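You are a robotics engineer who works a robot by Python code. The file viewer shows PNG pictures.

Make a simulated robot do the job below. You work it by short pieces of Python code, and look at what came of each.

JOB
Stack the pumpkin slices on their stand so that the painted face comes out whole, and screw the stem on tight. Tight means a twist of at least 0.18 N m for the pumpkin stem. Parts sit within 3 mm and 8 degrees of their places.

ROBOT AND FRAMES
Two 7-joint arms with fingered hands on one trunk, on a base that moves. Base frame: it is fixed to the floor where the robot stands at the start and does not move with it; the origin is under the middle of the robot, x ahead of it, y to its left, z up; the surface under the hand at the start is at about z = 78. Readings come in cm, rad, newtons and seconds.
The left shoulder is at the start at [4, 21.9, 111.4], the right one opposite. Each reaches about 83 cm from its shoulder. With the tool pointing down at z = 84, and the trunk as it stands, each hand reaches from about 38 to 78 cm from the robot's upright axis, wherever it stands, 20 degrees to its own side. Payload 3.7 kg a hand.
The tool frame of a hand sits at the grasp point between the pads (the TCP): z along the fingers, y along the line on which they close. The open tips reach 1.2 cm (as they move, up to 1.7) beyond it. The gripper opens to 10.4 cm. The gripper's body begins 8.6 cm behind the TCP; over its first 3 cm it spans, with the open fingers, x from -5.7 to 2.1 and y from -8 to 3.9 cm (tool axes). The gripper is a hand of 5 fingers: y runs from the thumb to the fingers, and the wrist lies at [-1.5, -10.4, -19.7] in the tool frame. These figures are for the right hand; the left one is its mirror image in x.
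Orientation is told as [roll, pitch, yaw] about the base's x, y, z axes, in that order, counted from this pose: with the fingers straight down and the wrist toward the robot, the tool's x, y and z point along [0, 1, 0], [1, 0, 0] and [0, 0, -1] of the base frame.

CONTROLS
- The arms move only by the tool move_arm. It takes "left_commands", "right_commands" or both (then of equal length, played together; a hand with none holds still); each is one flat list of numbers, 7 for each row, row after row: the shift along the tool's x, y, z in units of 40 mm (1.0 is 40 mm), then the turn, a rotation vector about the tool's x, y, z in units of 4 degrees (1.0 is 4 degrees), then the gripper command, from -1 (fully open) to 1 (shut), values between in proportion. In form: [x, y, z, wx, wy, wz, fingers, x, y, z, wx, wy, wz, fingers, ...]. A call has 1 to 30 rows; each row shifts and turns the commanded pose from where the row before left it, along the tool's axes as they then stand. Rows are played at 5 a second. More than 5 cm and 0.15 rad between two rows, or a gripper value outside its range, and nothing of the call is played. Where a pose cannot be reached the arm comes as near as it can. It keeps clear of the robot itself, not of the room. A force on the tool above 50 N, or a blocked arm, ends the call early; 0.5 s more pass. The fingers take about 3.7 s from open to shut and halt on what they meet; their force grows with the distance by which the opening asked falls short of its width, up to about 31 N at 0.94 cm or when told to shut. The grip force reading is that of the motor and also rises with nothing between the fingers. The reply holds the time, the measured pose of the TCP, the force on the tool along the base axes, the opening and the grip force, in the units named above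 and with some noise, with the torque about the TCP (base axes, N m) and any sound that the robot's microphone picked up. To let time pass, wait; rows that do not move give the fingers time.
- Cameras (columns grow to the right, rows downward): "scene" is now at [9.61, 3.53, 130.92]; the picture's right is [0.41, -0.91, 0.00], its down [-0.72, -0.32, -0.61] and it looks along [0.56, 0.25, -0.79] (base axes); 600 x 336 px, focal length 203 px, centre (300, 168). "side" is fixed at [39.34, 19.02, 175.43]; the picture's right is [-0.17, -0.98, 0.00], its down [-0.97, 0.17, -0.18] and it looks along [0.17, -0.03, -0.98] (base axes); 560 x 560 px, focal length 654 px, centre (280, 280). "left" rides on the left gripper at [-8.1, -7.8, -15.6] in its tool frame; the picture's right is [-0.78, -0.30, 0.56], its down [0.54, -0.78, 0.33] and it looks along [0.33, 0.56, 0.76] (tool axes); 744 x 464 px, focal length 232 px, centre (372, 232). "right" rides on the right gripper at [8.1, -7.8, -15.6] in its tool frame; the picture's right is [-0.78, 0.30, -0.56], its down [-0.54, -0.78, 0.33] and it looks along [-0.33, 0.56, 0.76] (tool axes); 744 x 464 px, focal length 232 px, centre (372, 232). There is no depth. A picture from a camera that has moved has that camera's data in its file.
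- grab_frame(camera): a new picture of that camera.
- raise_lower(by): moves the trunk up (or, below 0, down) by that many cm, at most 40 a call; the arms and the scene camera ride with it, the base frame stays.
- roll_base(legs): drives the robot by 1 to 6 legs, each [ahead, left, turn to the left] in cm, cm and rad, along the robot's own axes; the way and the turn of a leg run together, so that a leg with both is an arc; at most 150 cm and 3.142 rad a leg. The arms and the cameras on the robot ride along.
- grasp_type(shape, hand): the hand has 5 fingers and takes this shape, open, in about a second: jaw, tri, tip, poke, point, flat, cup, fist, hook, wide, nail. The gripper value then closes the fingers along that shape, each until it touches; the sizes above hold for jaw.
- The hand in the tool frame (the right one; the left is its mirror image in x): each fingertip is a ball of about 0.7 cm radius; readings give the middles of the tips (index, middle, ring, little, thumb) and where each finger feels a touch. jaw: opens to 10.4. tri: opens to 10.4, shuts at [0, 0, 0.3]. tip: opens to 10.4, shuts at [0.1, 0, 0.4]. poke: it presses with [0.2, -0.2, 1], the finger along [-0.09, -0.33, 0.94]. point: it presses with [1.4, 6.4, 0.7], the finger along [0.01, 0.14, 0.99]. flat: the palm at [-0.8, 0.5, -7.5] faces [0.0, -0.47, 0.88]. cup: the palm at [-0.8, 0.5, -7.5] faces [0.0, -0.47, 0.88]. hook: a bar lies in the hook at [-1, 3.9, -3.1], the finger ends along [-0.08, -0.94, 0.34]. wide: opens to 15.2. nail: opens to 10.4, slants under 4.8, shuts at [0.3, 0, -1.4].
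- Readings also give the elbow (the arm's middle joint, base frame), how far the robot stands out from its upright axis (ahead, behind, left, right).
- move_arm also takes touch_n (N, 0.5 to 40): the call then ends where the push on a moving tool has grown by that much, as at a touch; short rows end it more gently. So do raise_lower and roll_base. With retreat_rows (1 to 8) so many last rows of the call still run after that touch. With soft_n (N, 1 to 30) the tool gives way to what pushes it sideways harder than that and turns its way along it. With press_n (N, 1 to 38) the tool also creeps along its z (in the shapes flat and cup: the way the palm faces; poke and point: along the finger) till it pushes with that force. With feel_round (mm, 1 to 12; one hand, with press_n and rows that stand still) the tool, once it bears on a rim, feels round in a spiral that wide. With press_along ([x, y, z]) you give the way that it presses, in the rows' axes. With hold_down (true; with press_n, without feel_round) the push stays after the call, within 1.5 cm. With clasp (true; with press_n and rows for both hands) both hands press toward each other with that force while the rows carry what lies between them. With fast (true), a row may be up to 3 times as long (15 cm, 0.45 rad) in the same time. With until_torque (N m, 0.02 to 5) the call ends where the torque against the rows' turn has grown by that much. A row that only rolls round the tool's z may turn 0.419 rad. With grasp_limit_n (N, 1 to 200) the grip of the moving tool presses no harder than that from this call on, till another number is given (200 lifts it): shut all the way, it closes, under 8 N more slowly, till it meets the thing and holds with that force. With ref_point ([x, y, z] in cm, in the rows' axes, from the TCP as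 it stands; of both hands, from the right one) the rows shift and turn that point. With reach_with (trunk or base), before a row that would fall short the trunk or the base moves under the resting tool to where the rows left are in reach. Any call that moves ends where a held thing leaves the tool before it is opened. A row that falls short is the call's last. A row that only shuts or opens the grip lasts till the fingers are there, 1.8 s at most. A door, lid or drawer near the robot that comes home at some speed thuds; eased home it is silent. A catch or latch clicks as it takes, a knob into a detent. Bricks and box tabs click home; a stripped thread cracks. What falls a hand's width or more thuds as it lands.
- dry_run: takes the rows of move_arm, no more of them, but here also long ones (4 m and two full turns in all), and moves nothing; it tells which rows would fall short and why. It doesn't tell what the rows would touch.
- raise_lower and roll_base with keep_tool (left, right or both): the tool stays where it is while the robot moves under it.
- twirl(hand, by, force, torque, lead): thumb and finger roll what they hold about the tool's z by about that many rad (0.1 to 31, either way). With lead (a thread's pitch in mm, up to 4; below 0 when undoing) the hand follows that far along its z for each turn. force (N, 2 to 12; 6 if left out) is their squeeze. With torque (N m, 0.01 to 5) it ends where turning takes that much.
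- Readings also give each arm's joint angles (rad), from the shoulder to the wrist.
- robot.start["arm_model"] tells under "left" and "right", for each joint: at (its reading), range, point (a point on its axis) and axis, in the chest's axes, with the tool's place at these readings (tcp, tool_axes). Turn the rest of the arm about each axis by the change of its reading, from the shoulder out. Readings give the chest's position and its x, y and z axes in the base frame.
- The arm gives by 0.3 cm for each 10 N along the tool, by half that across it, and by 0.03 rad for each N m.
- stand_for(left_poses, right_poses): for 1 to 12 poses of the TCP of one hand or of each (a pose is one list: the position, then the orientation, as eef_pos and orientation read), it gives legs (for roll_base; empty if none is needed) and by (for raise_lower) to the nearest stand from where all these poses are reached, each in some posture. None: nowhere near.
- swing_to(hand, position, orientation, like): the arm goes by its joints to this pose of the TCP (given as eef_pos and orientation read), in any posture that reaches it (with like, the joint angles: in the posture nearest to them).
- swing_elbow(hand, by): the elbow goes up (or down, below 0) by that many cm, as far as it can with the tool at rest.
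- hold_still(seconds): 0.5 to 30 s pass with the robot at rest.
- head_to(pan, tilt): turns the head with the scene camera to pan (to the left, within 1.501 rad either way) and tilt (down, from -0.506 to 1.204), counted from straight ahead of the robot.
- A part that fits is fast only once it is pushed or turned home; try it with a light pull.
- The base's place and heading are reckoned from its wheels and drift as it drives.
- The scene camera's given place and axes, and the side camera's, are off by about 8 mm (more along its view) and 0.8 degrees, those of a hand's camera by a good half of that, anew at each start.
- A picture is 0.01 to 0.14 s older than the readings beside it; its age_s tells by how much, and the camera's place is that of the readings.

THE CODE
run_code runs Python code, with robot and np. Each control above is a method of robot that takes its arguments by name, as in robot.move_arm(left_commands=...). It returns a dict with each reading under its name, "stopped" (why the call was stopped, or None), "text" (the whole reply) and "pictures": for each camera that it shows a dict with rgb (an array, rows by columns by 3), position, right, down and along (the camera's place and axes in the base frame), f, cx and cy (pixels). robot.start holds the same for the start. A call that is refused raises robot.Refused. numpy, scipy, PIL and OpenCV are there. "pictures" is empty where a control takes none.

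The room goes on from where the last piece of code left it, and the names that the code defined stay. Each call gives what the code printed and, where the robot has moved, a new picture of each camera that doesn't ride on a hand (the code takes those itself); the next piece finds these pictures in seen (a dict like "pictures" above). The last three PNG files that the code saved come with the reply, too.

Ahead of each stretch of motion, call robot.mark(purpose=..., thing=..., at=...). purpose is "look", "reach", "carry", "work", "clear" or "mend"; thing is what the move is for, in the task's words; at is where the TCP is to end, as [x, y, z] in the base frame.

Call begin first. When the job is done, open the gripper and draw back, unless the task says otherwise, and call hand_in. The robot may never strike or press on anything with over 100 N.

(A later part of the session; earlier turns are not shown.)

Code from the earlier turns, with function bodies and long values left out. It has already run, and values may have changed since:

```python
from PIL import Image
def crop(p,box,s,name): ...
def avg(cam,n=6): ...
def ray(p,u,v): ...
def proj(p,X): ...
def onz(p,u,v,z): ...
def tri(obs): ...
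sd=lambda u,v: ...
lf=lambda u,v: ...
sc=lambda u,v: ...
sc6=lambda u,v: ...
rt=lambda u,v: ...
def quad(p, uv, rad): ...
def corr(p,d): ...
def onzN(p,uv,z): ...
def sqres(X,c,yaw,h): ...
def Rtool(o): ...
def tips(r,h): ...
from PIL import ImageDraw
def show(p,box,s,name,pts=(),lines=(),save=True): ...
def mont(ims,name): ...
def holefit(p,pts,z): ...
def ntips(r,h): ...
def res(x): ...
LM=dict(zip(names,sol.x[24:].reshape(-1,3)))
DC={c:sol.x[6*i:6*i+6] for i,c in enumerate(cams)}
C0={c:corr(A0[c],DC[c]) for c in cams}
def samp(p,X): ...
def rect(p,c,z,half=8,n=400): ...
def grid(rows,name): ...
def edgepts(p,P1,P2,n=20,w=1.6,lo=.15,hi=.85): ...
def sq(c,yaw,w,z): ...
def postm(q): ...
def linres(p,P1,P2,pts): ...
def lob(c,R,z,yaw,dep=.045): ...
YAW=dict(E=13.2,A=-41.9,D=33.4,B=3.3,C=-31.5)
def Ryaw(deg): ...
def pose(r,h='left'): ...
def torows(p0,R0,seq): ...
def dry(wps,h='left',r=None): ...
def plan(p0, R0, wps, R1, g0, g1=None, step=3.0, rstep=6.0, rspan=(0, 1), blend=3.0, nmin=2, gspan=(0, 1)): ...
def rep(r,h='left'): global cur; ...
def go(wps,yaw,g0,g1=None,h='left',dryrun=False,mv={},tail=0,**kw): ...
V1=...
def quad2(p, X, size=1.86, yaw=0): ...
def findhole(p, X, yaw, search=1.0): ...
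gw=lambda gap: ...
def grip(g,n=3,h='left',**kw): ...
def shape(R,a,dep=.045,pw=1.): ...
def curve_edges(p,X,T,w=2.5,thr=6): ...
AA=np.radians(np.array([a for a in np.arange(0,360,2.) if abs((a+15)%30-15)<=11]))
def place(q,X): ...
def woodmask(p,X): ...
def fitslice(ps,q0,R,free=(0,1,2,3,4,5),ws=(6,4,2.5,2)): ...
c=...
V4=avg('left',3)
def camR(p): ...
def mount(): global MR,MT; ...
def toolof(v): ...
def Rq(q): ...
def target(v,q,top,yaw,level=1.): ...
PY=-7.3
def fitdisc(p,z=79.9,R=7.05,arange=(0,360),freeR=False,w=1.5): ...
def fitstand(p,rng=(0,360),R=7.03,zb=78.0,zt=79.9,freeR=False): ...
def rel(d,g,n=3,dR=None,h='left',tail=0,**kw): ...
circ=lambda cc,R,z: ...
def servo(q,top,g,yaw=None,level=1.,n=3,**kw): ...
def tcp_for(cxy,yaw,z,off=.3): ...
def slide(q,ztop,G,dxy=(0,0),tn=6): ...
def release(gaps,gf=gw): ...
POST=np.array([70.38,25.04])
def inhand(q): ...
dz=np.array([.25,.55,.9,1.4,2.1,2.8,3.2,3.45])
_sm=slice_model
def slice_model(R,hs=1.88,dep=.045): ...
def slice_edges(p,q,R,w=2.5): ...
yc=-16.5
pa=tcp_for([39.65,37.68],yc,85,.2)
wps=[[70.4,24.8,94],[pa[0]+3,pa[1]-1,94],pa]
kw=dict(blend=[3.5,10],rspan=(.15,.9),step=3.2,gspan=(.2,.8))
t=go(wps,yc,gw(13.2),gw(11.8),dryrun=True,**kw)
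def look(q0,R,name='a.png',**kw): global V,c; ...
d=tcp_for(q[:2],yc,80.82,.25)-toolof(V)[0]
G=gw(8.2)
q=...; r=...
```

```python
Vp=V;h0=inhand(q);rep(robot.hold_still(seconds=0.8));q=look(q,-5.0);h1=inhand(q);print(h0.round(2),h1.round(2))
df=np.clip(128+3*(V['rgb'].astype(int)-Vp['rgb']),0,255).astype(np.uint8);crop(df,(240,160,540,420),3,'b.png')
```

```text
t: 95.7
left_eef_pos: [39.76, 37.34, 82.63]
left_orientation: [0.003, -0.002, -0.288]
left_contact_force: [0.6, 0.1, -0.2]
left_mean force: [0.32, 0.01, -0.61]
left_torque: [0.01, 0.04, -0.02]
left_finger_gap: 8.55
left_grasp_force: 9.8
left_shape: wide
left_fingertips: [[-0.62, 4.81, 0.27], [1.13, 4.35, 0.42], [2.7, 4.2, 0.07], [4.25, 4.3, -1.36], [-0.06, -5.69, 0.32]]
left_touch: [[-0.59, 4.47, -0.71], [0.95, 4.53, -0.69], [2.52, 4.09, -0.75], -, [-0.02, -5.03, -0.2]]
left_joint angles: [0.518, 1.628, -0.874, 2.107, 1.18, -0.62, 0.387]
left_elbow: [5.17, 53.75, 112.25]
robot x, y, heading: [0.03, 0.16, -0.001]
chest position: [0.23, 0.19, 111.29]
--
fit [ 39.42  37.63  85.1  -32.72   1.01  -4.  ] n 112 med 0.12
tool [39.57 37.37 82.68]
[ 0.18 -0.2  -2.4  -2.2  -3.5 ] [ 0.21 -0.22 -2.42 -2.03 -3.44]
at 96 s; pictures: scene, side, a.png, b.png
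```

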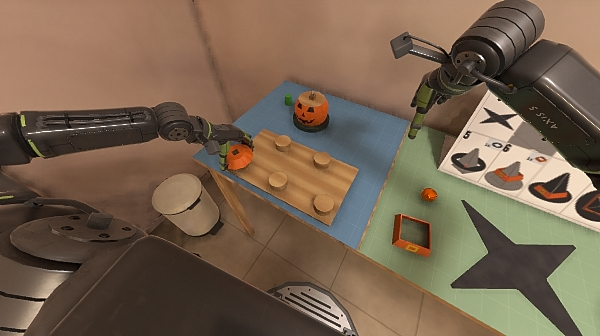

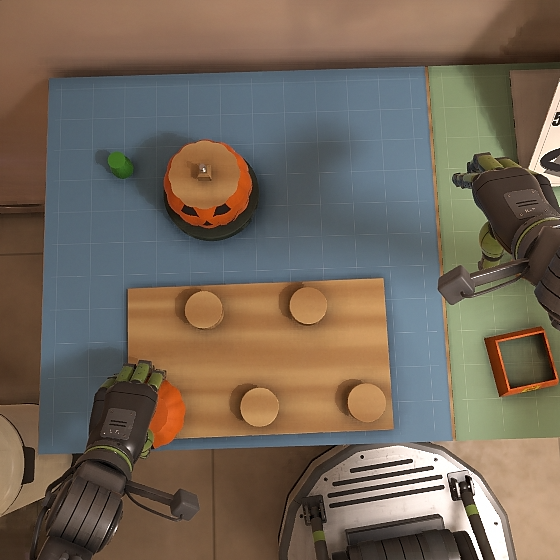

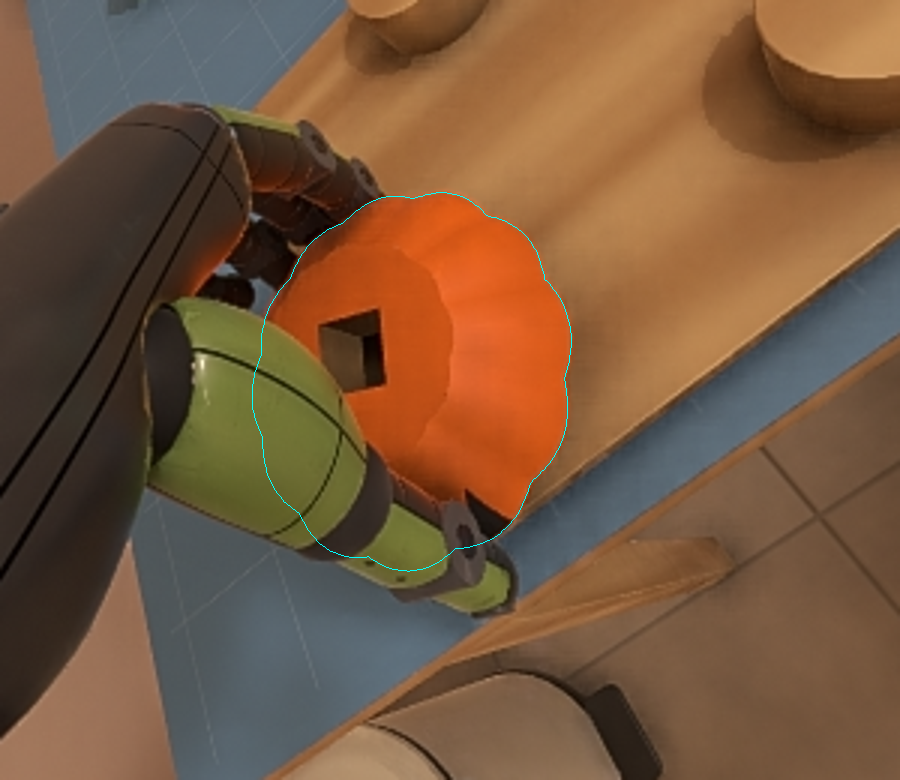

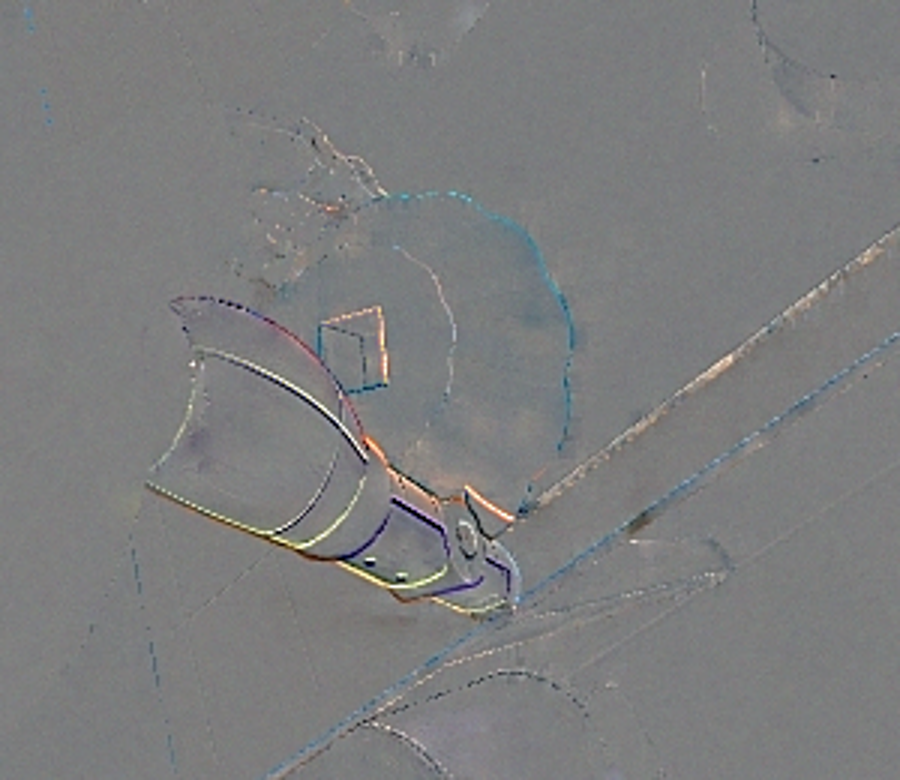

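```python
POST=np.array([70.33,25.03])
pt,Rt=target(V,q,[*POST,94.3],PY);print(pt)
wps=[[43,36.5,93],[66,26.5,94.2],pt];kw=dict(blend=[8,3],step=2.3)
t=go(wps,Rt,G,dryrun=True,**kw);print(t)
if 'every row' in t[1]:
    r=go(wps,Rt,G,**kw)
    q=look([*POST,94.3,PY,0,0],-5.0);print(inhand(q).round(2))
    qb=fitstand(c,(170,320),R=7.15)
    if r['stopped'] is None and np.linalg.norm(q[:2]-POST)<.6 and max(abs(q[4:]))<3:
        r=servo(q,[*POST,92.1],G,level=.8,touch_n=4)
        q=look([*POST,92.1,PY,0,0],-5.0);print(inhand(q).round(2))
        show(c,(335,250,385,300),12,'b.png',lines=[circ(POST,.3,91.4)])
```

```text
[70.44826325 24.75224873 91.87777833]
(20, 'every row is in reach\nleft fingertips at the last pose, as now bent (base frame): [[75.2, 24.7, 91.3], [74.5, 26.4, 91.2], [74.1, 27.9, 91.5], [74.0, 29.6, 92.8], [64.7, 23.8, 91.9]]')
t: 98.9
left_eef_pos: [60.9, 28.64, 93.81]
left_orientation: [-0.027, 0.045, 0.03]
left_contact_force: [0.7, 0.3, 0.1]
left_torque: [-0.02, 0.01, -0.01]
left_finger_gap: 8.43
left_grasp_force: 0.0
left_shape: wide
left_fingertips: [[-0.56, 4.84, 0.39], [1.07, 4.78, 0.41], [2.76, 4.81, 0.1], [4.27, 4.86, -1.51], [0.02, -4.86, 0.27]]
left_joint angles: [1.173, 0.759, -0.831, 1.48, 0.922, -1.447, 0.534]
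left_elbow: [26.72, 42.82, 103.33]
left joints allow a turn about the tool's z of: [1.396, -1.92]
robot x, y, heading: [0.03, 0.16, -0.001]
chest position: [0.34, 0.05, 111.24]
stopped in row 15 (left hand): the held thing left the tool; the commanded pose is now the measured one
--
fit [ 70.42  24.77  93.74 -19.17 -17.05  20.51] n 55 med 0.22
tool [60.79 28.78 93.99]
[-4.29  9.5  -0.06 13.76 18.24]
stand [70.41 25.07  7.15] 68 0.11
at 99 s; pictures: scene, side, a.png
```

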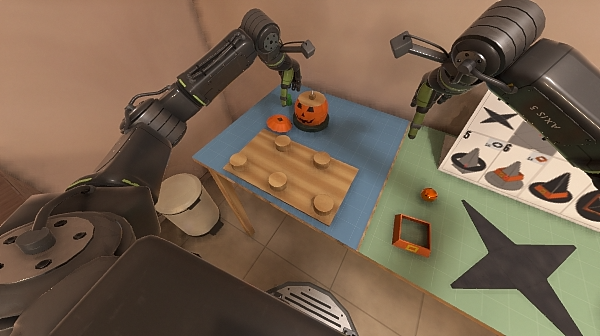

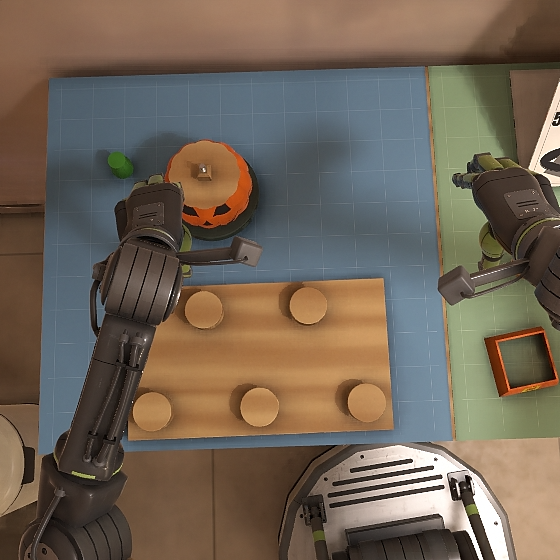

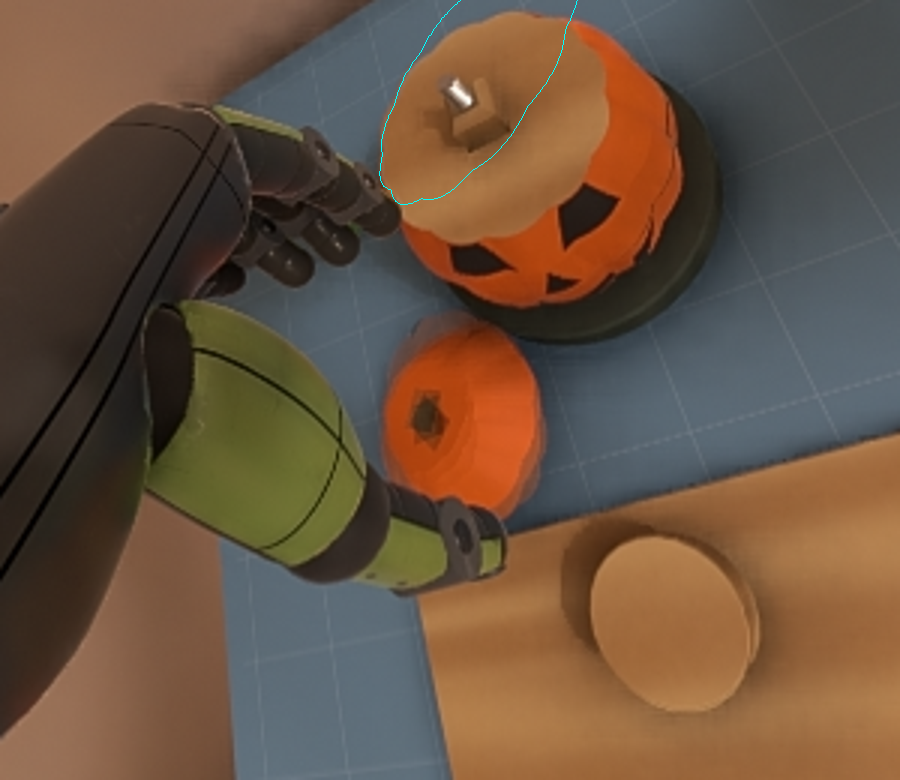

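```python
import time
time.sleep(2)
V=avg('left',4);c=corr(V,DC['left'])
Sx=corr(avg('scene'),DC['scene']);Rx=corr(avg('right',3),DC['right']);Dx=corr(avg('side',3),DC['side'])
show(c,(340,240,460,360),8,'a.png');show(Sx,(250,80,340,160),11,'b.png');show(Rx,(0,0,260,200),4,'c.png')
```

```text
at 100 s; pictures: a.png, b.png, c.png
```

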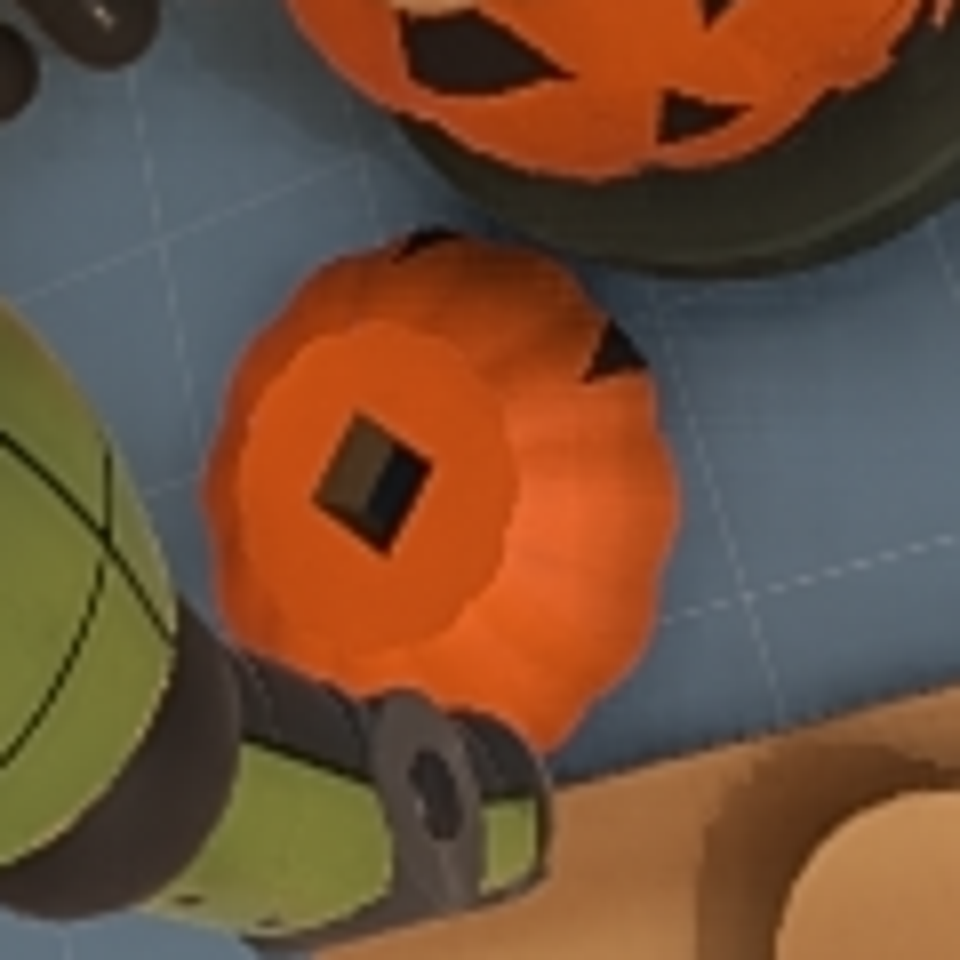

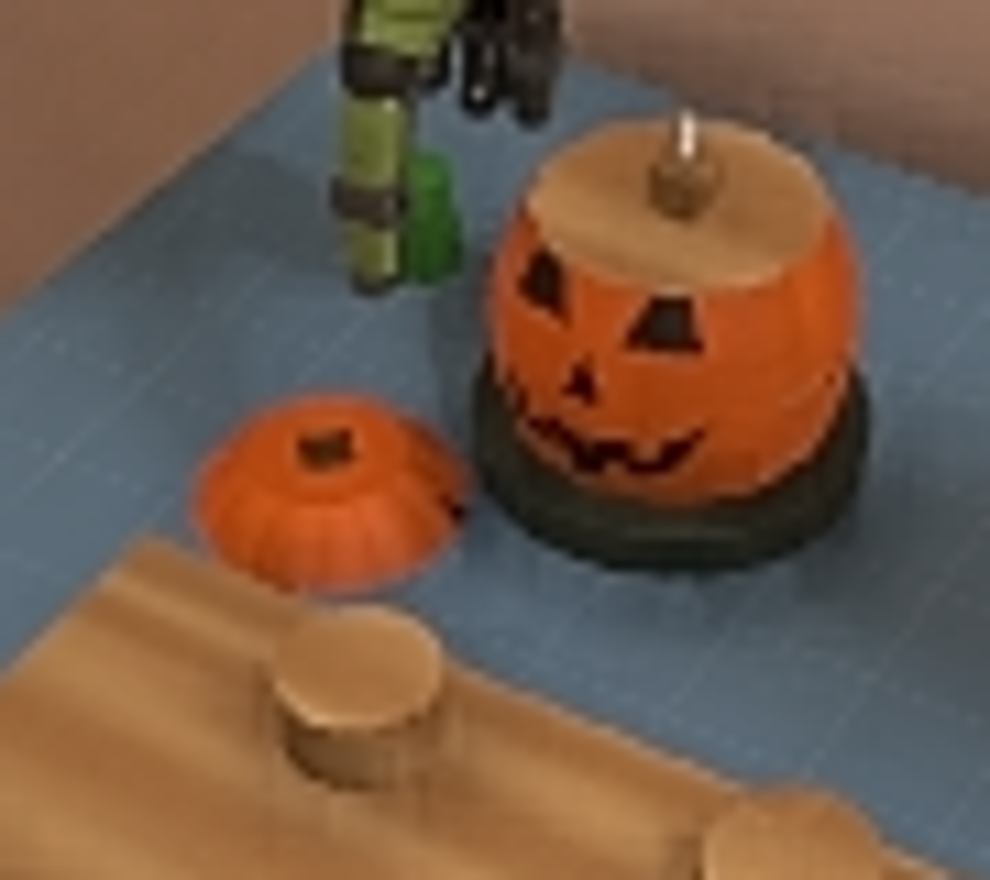

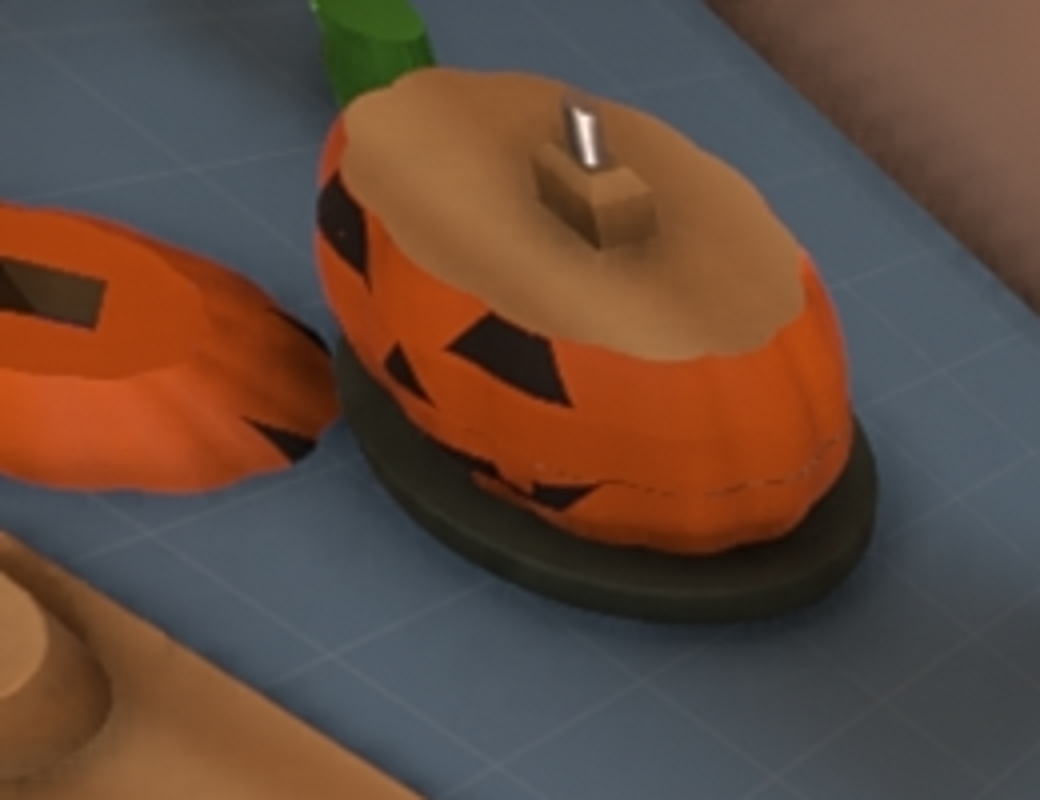

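```python
X,e=tri([(c,340+373/8,240+481/8),(Sx,250+326/11,80+450/11)]);print(X,e)
h=findhole(c,X,-40,.3);print(h)
qC=fitslice([c,Sx,Rx],[*X,h[1],0,0],-5.0,ws=(6,6,4,2.5,2))
qC=fitslice([c],qC,-5.0,ws=(4,2.5,2));qC=fitslice([c,Sx,Rx],qC,-5.0,ws=(2.5,2))
rim=lambda q:place(q,shape(5.,np.radians(np.arange(361.)))-[0,0,2])
bd=[LM['bFR'],LM['bFL']]
show(c,(340,240,460,360),8,'a.png',lines=[rim(qC),bd]);show(Sx,(250,80,340,160),11,'b.png',lines=[rim(qC),bd],pts=[LM['stem']])
print(rim(qC)[::30].round(2))
fitslice([c],[*POST,87.9,PY,0,0],5.0)
```

```text
[63.0157864  34.94425098 80.06210773] [array([-0.1,  0. ]), array([0., 0.])]
(array([63.00201168, 34.97670601]), np.float64(-54.685524356435394), np.float64(1.8470050899698944), np.float64(0.010378211445816738))
fit [ 63.1   34.98  79.87 -54.13   0.3    0.85] n 373 med 0.21
fit [ 63.01  34.99  80.02 -54.98  -0.67   0.95] n 130 med 0.09
fit [ 63.1   34.98  79.87 -54.08   0.34   0.86] n 376 med 0.21
[[66.01 30.95 77.8 ]
 [67.64 32.96 77.79]
 [68.05 35.51 77.8 ]
 [67.12 37.93 77.82]
 [65.11 39.56 77.86]
 [62.56 39.97 77.91]
 [60.14 39.04 77.94]
 [58.51 37.04 77.95]
 [58.1  34.48 77.94]
 [59.02 32.06 77.91]
 [61.03 30.43 77.87]
 [63.59 30.02 77.83]
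 [66.01 30.95 77.8 ]]
fit [70.43 25.14 87.95 -7.33 -0.03 -0.7 ] n 163 med 0.12
at 100 s; pictures: a.png, b.png
```

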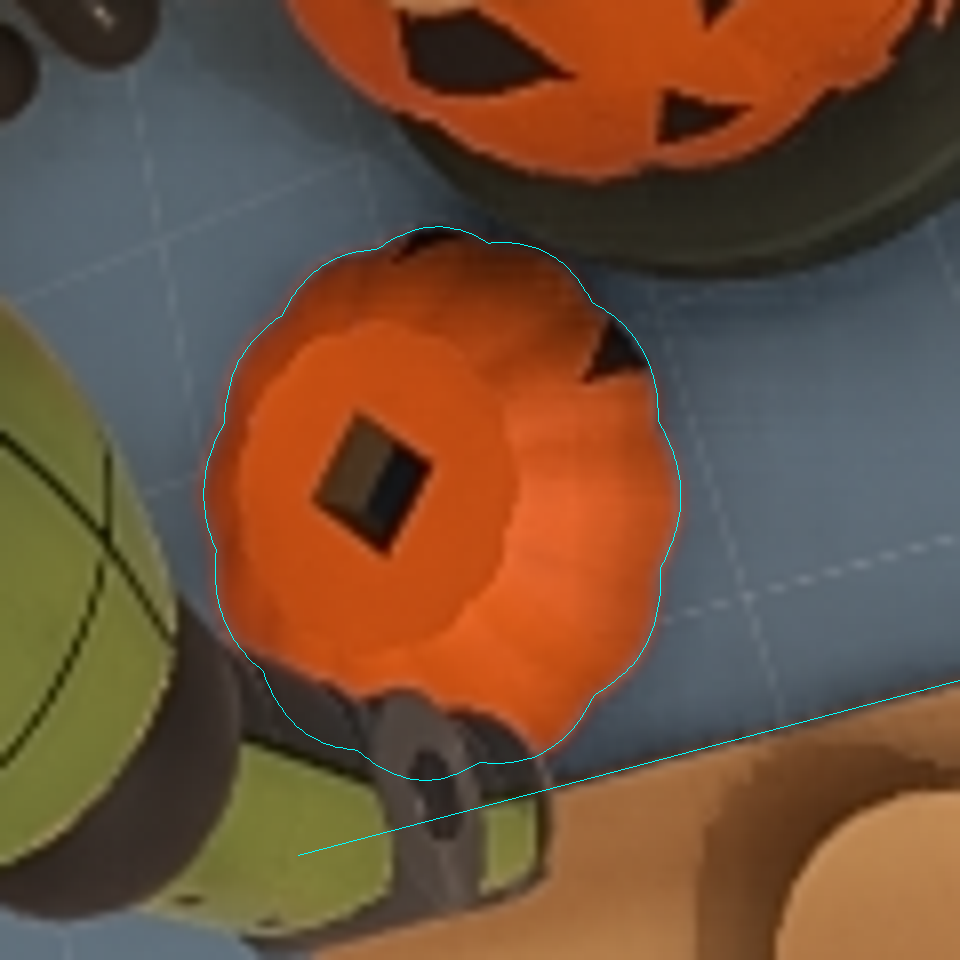

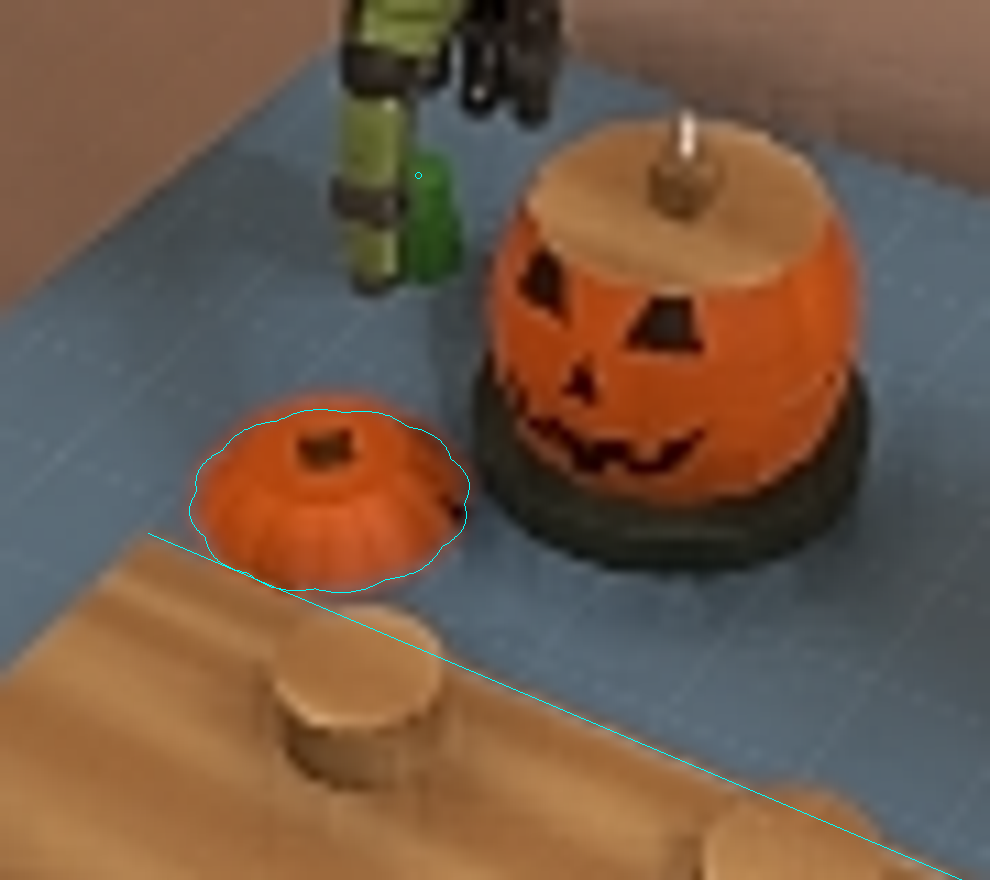

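```python
def profile(v,x,name=None):
    cc=corr(v,DC['left']);p,R=toolof(v)
    gy=np.linspace(-9,9,720);gz=np.linspace(-9,3,480);Z,Y=np.meshgrid(gz,gy,indexing='ij')
    im=Image.fromarray((255*(samp(cc,p+np.stack([0*Y+x,Y,Z],-1)@R.T)/255)**.7).astype(np.uint8));d=ImageDraw.Draw(im)
    for y in range(-9,10):
        for z in range(-9,4): d.ellipse([(y+9)*40-1,(z+9)*40-1,(y+9)*40+1,(z+9)*40+1],fill=(0,255,255) if y and z else (255,0,0))
    return im
grid([[profile(V,0),profile(Vp,0)],[profile(V4,0),profile(V1,0)]],'a.png')
for nm,p,uv in [('NL left0',C0['left'],(807/2,680/2)),('NL scene',C0['scene'],sc6(14,522)),('FL side',C0['side'],(49.5,78.5)),('L side',C0['side'],(41,400)),('N side',C0['side'],(150,451)),('N side2',C0['side'],(450,441)),('NL side',Dx,(39,453))]:
    print(nm,onz(p,*uv,77.95).round(2))
show(Dx,(0,330,200,530),5,'b.png');show(c,(0,0,744,464),2,'c.png')
```

```text
NL left0 [35.47 50.26 77.95]
NL scene [36.29 55.05 77.95]
FL side [93.78 47.77 77.95]
L side [43.94 54.03 77.95]
N side [34.24 39.26 77.95]
N side2 [28.73 -3.61 77.95]
NL side [36.51 55.05 77.95]
at 100 s; pictures: a.png, b.png, c.png
```

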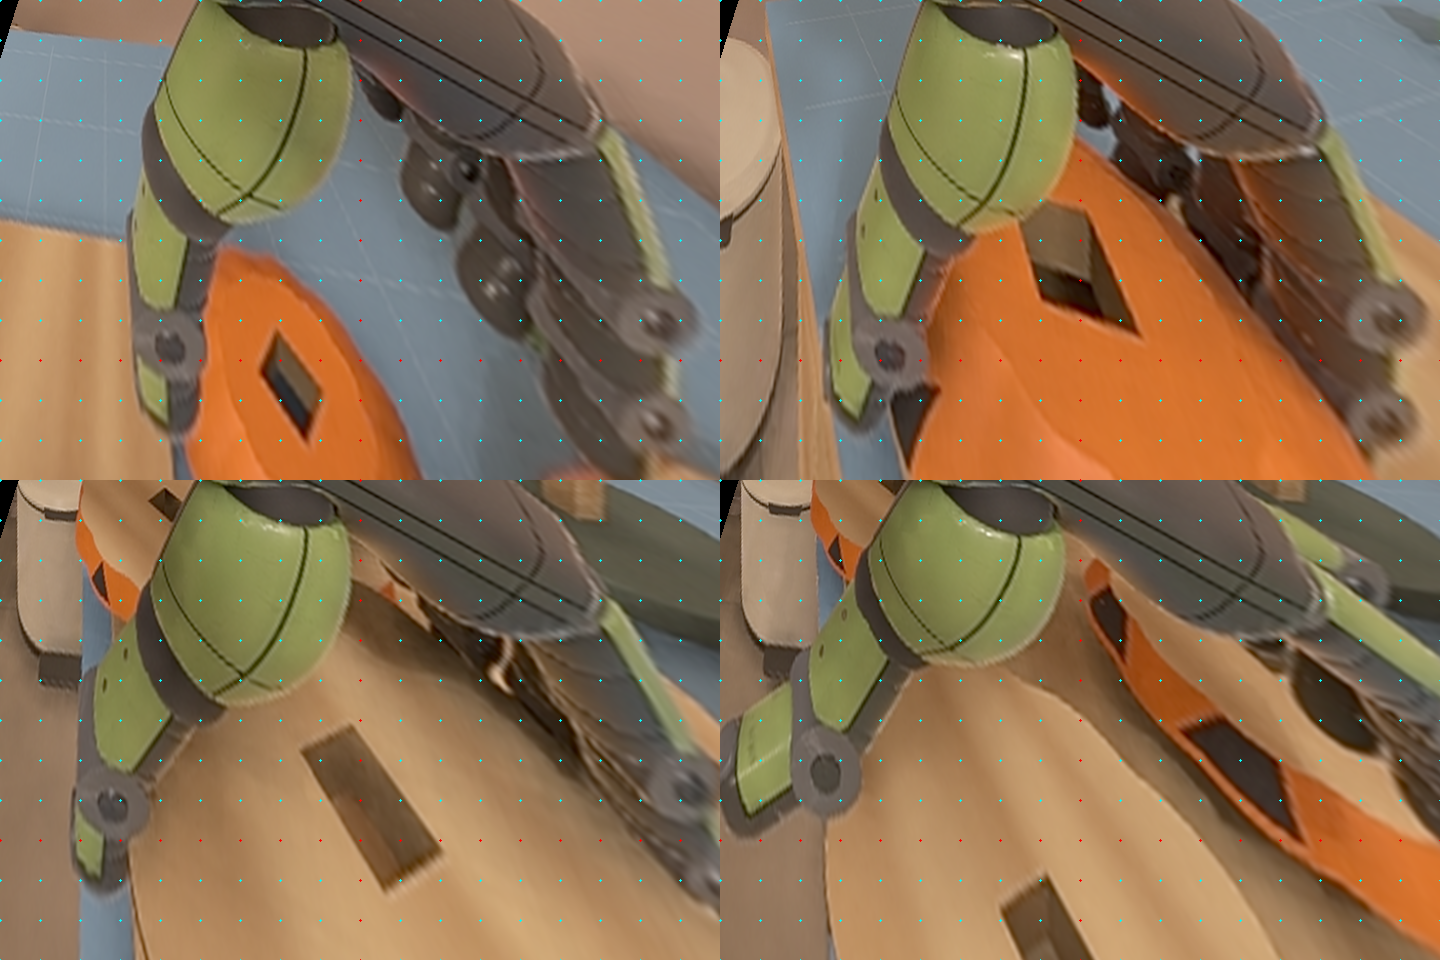

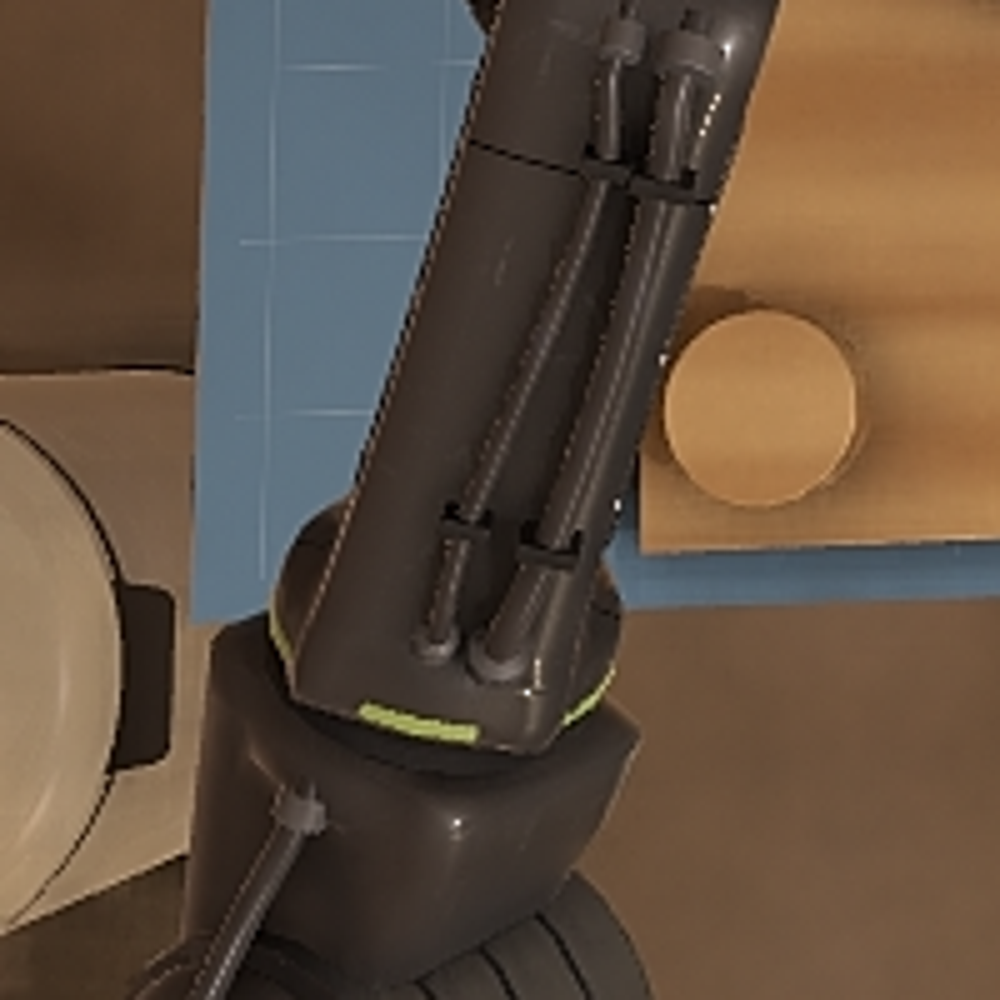

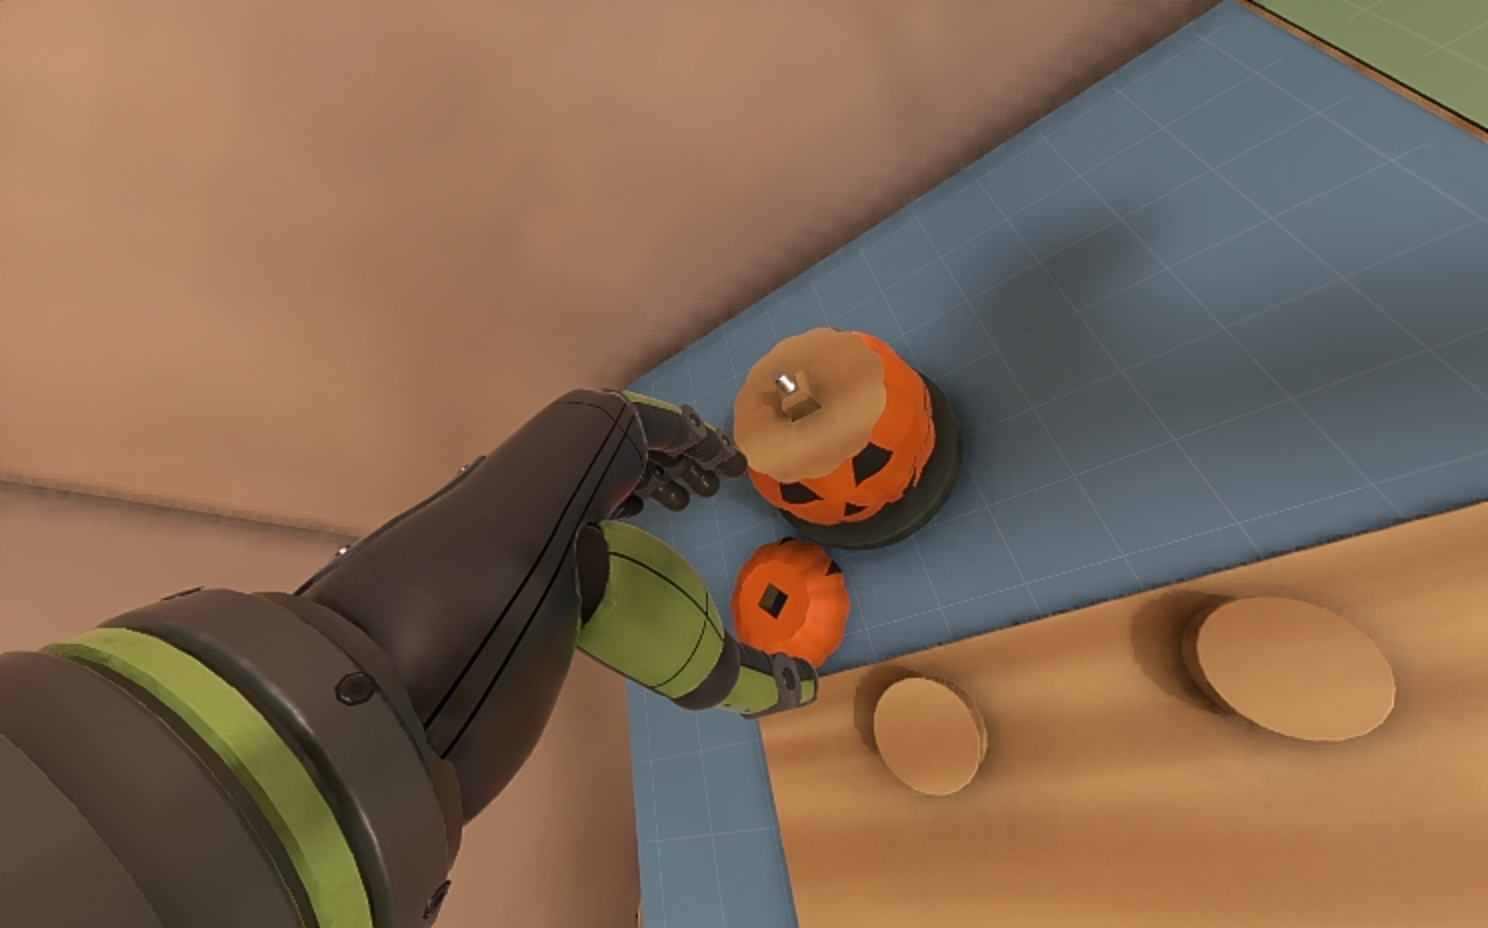

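```python
ex=np.array([np.cos(np.radians(PY)),np.sin(np.radians(PY))]);ey=np.array([-ex[1],ex[0]])
COR=np.array([36.45,55.05]);CE=COR+2.7*ex-1.9*ey;print(CE)
CC=np.array([63.03,35.0]);print('table coords',(CC-COR)@ex,(CC-COR)@ey,'board corner',(LM['bFL'][:2]-COR)@ex,(LM['bFL'][:2]-COR)@ey)
u=lambda a:np.array([np.cos(np.radians(a)),np.sin(np.radians(a))])
T=lambda a,b:COR+a*ex+b*ey
path=[(CC,80.4),(T(28.9,-6.5),70),(T(20,-6.5),40),(T(12,-6),10),(CE,-10)]
w=[[*(CC+2.65*u(80.4)),92,60],[*(CC+2.65*u(80.4)),85,80.4]]+[[*(p+2.65*u(a)),79.5,a] for p,a in path]+[[*CE,83,10],[*CE,83,37.7],[*CE,77.2,37.7],[*CE,81,37.7],[50,42,88,15],[70.4,25,93,-15]]
print(dry(w))
```

```text
[38.88669224 52.82232612]
table coords 28.912199686500067 -16.510106277306196 board corner 23.42085788885375 -12.795453955054093
every row is in reach
left fingertips at the last pose, as now bent (base frame): [[74.8, 23.3, 92.7], [75.2, 24.9, 92.7], [75.6, 26.4, 93.1], [76.1, 28.0, 94.6], [65.5, 26.4, 92.8]]
at 100 s; pictures: scene, side
```

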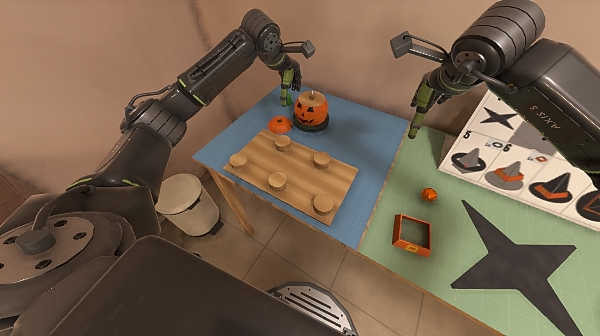

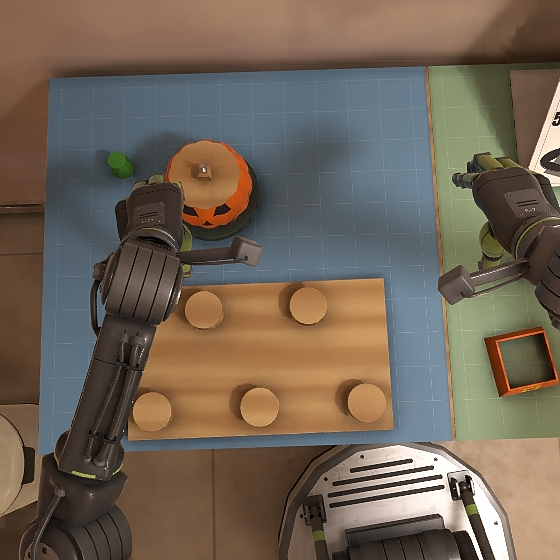

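```python
pa=np.array([*(CC+2.65*u(80.4)),82.2])
robot.mark(purpose='mend',thing='top pumpkin slice',at=[pa[0],pa[1],79.5])
wps=[[62.5,37,91.5],pa];kw=dict(blend=6,step=2,rspan=(0,.85),rstep=6.5)
t=go(wps,80.4,G,gw(3.9),dryrun=True,**kw);print(t)
if 'every row' in t[1]:
    r=go(wps,80.4,G,gw(3.9),gspan=(0,.7),**kw)
    q=look([*CC,80,125.4,0,0],-5.0)
    show(c,(0,0,744,464),2,'b.png')
    show(corr(avg('right',3),DC['right']),(0,0,300,220),4,'c.png')
```

```text
(17, 'every row is in reach\nleft fingertips at the last pose, as now bent (base frame): [[64.8, 42.4, 81.9], [63.1, 42.6, 81.9], [61.5, 42.9, 82.3], [59.9, 43.3, 83.8], [62.6, 32.9, 82.0]]')
t: 104.0
left_eef_pos: [63.41, 37.79, 82.2]
left_orientation: [-0.002, -0.005, 1.403]
left_contact_force: [-0.3, 0.4, -0.6]
left_torque: [0.0, -0.02, 0.03]
left_finger_gap: 3.93
left_grasp_force: 0.1
left_shape: wide
left_fingertips: [[-0.59, 2.76, 0.43], [1.18, 2.73, 0.42], [2.67, 2.73, -0.05], [4.33, 2.89, -1.22], [-0.02, -2.72, 0.28]]
left_joint angles: [1.155, 0.447, -0.922, 0.885, 0.339, -1.71, 1.613]
left_elbow: [31.33, 34.17, 100.65]
left joints allow a turn about the tool's z of: [2.269, -0.349]
robot x, y, heading: [0.03, 0.16, -0.001]
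chest position: [0.31, 0.08, 111.25]
--
fit [ 62.76  34.81  79.82 125.2   -0.23   0.11] n 92 med 0.11
tool [63.44 37.52 82.21]
at 104 s; pictures: scene, side, a.png, b.png, c.png
```

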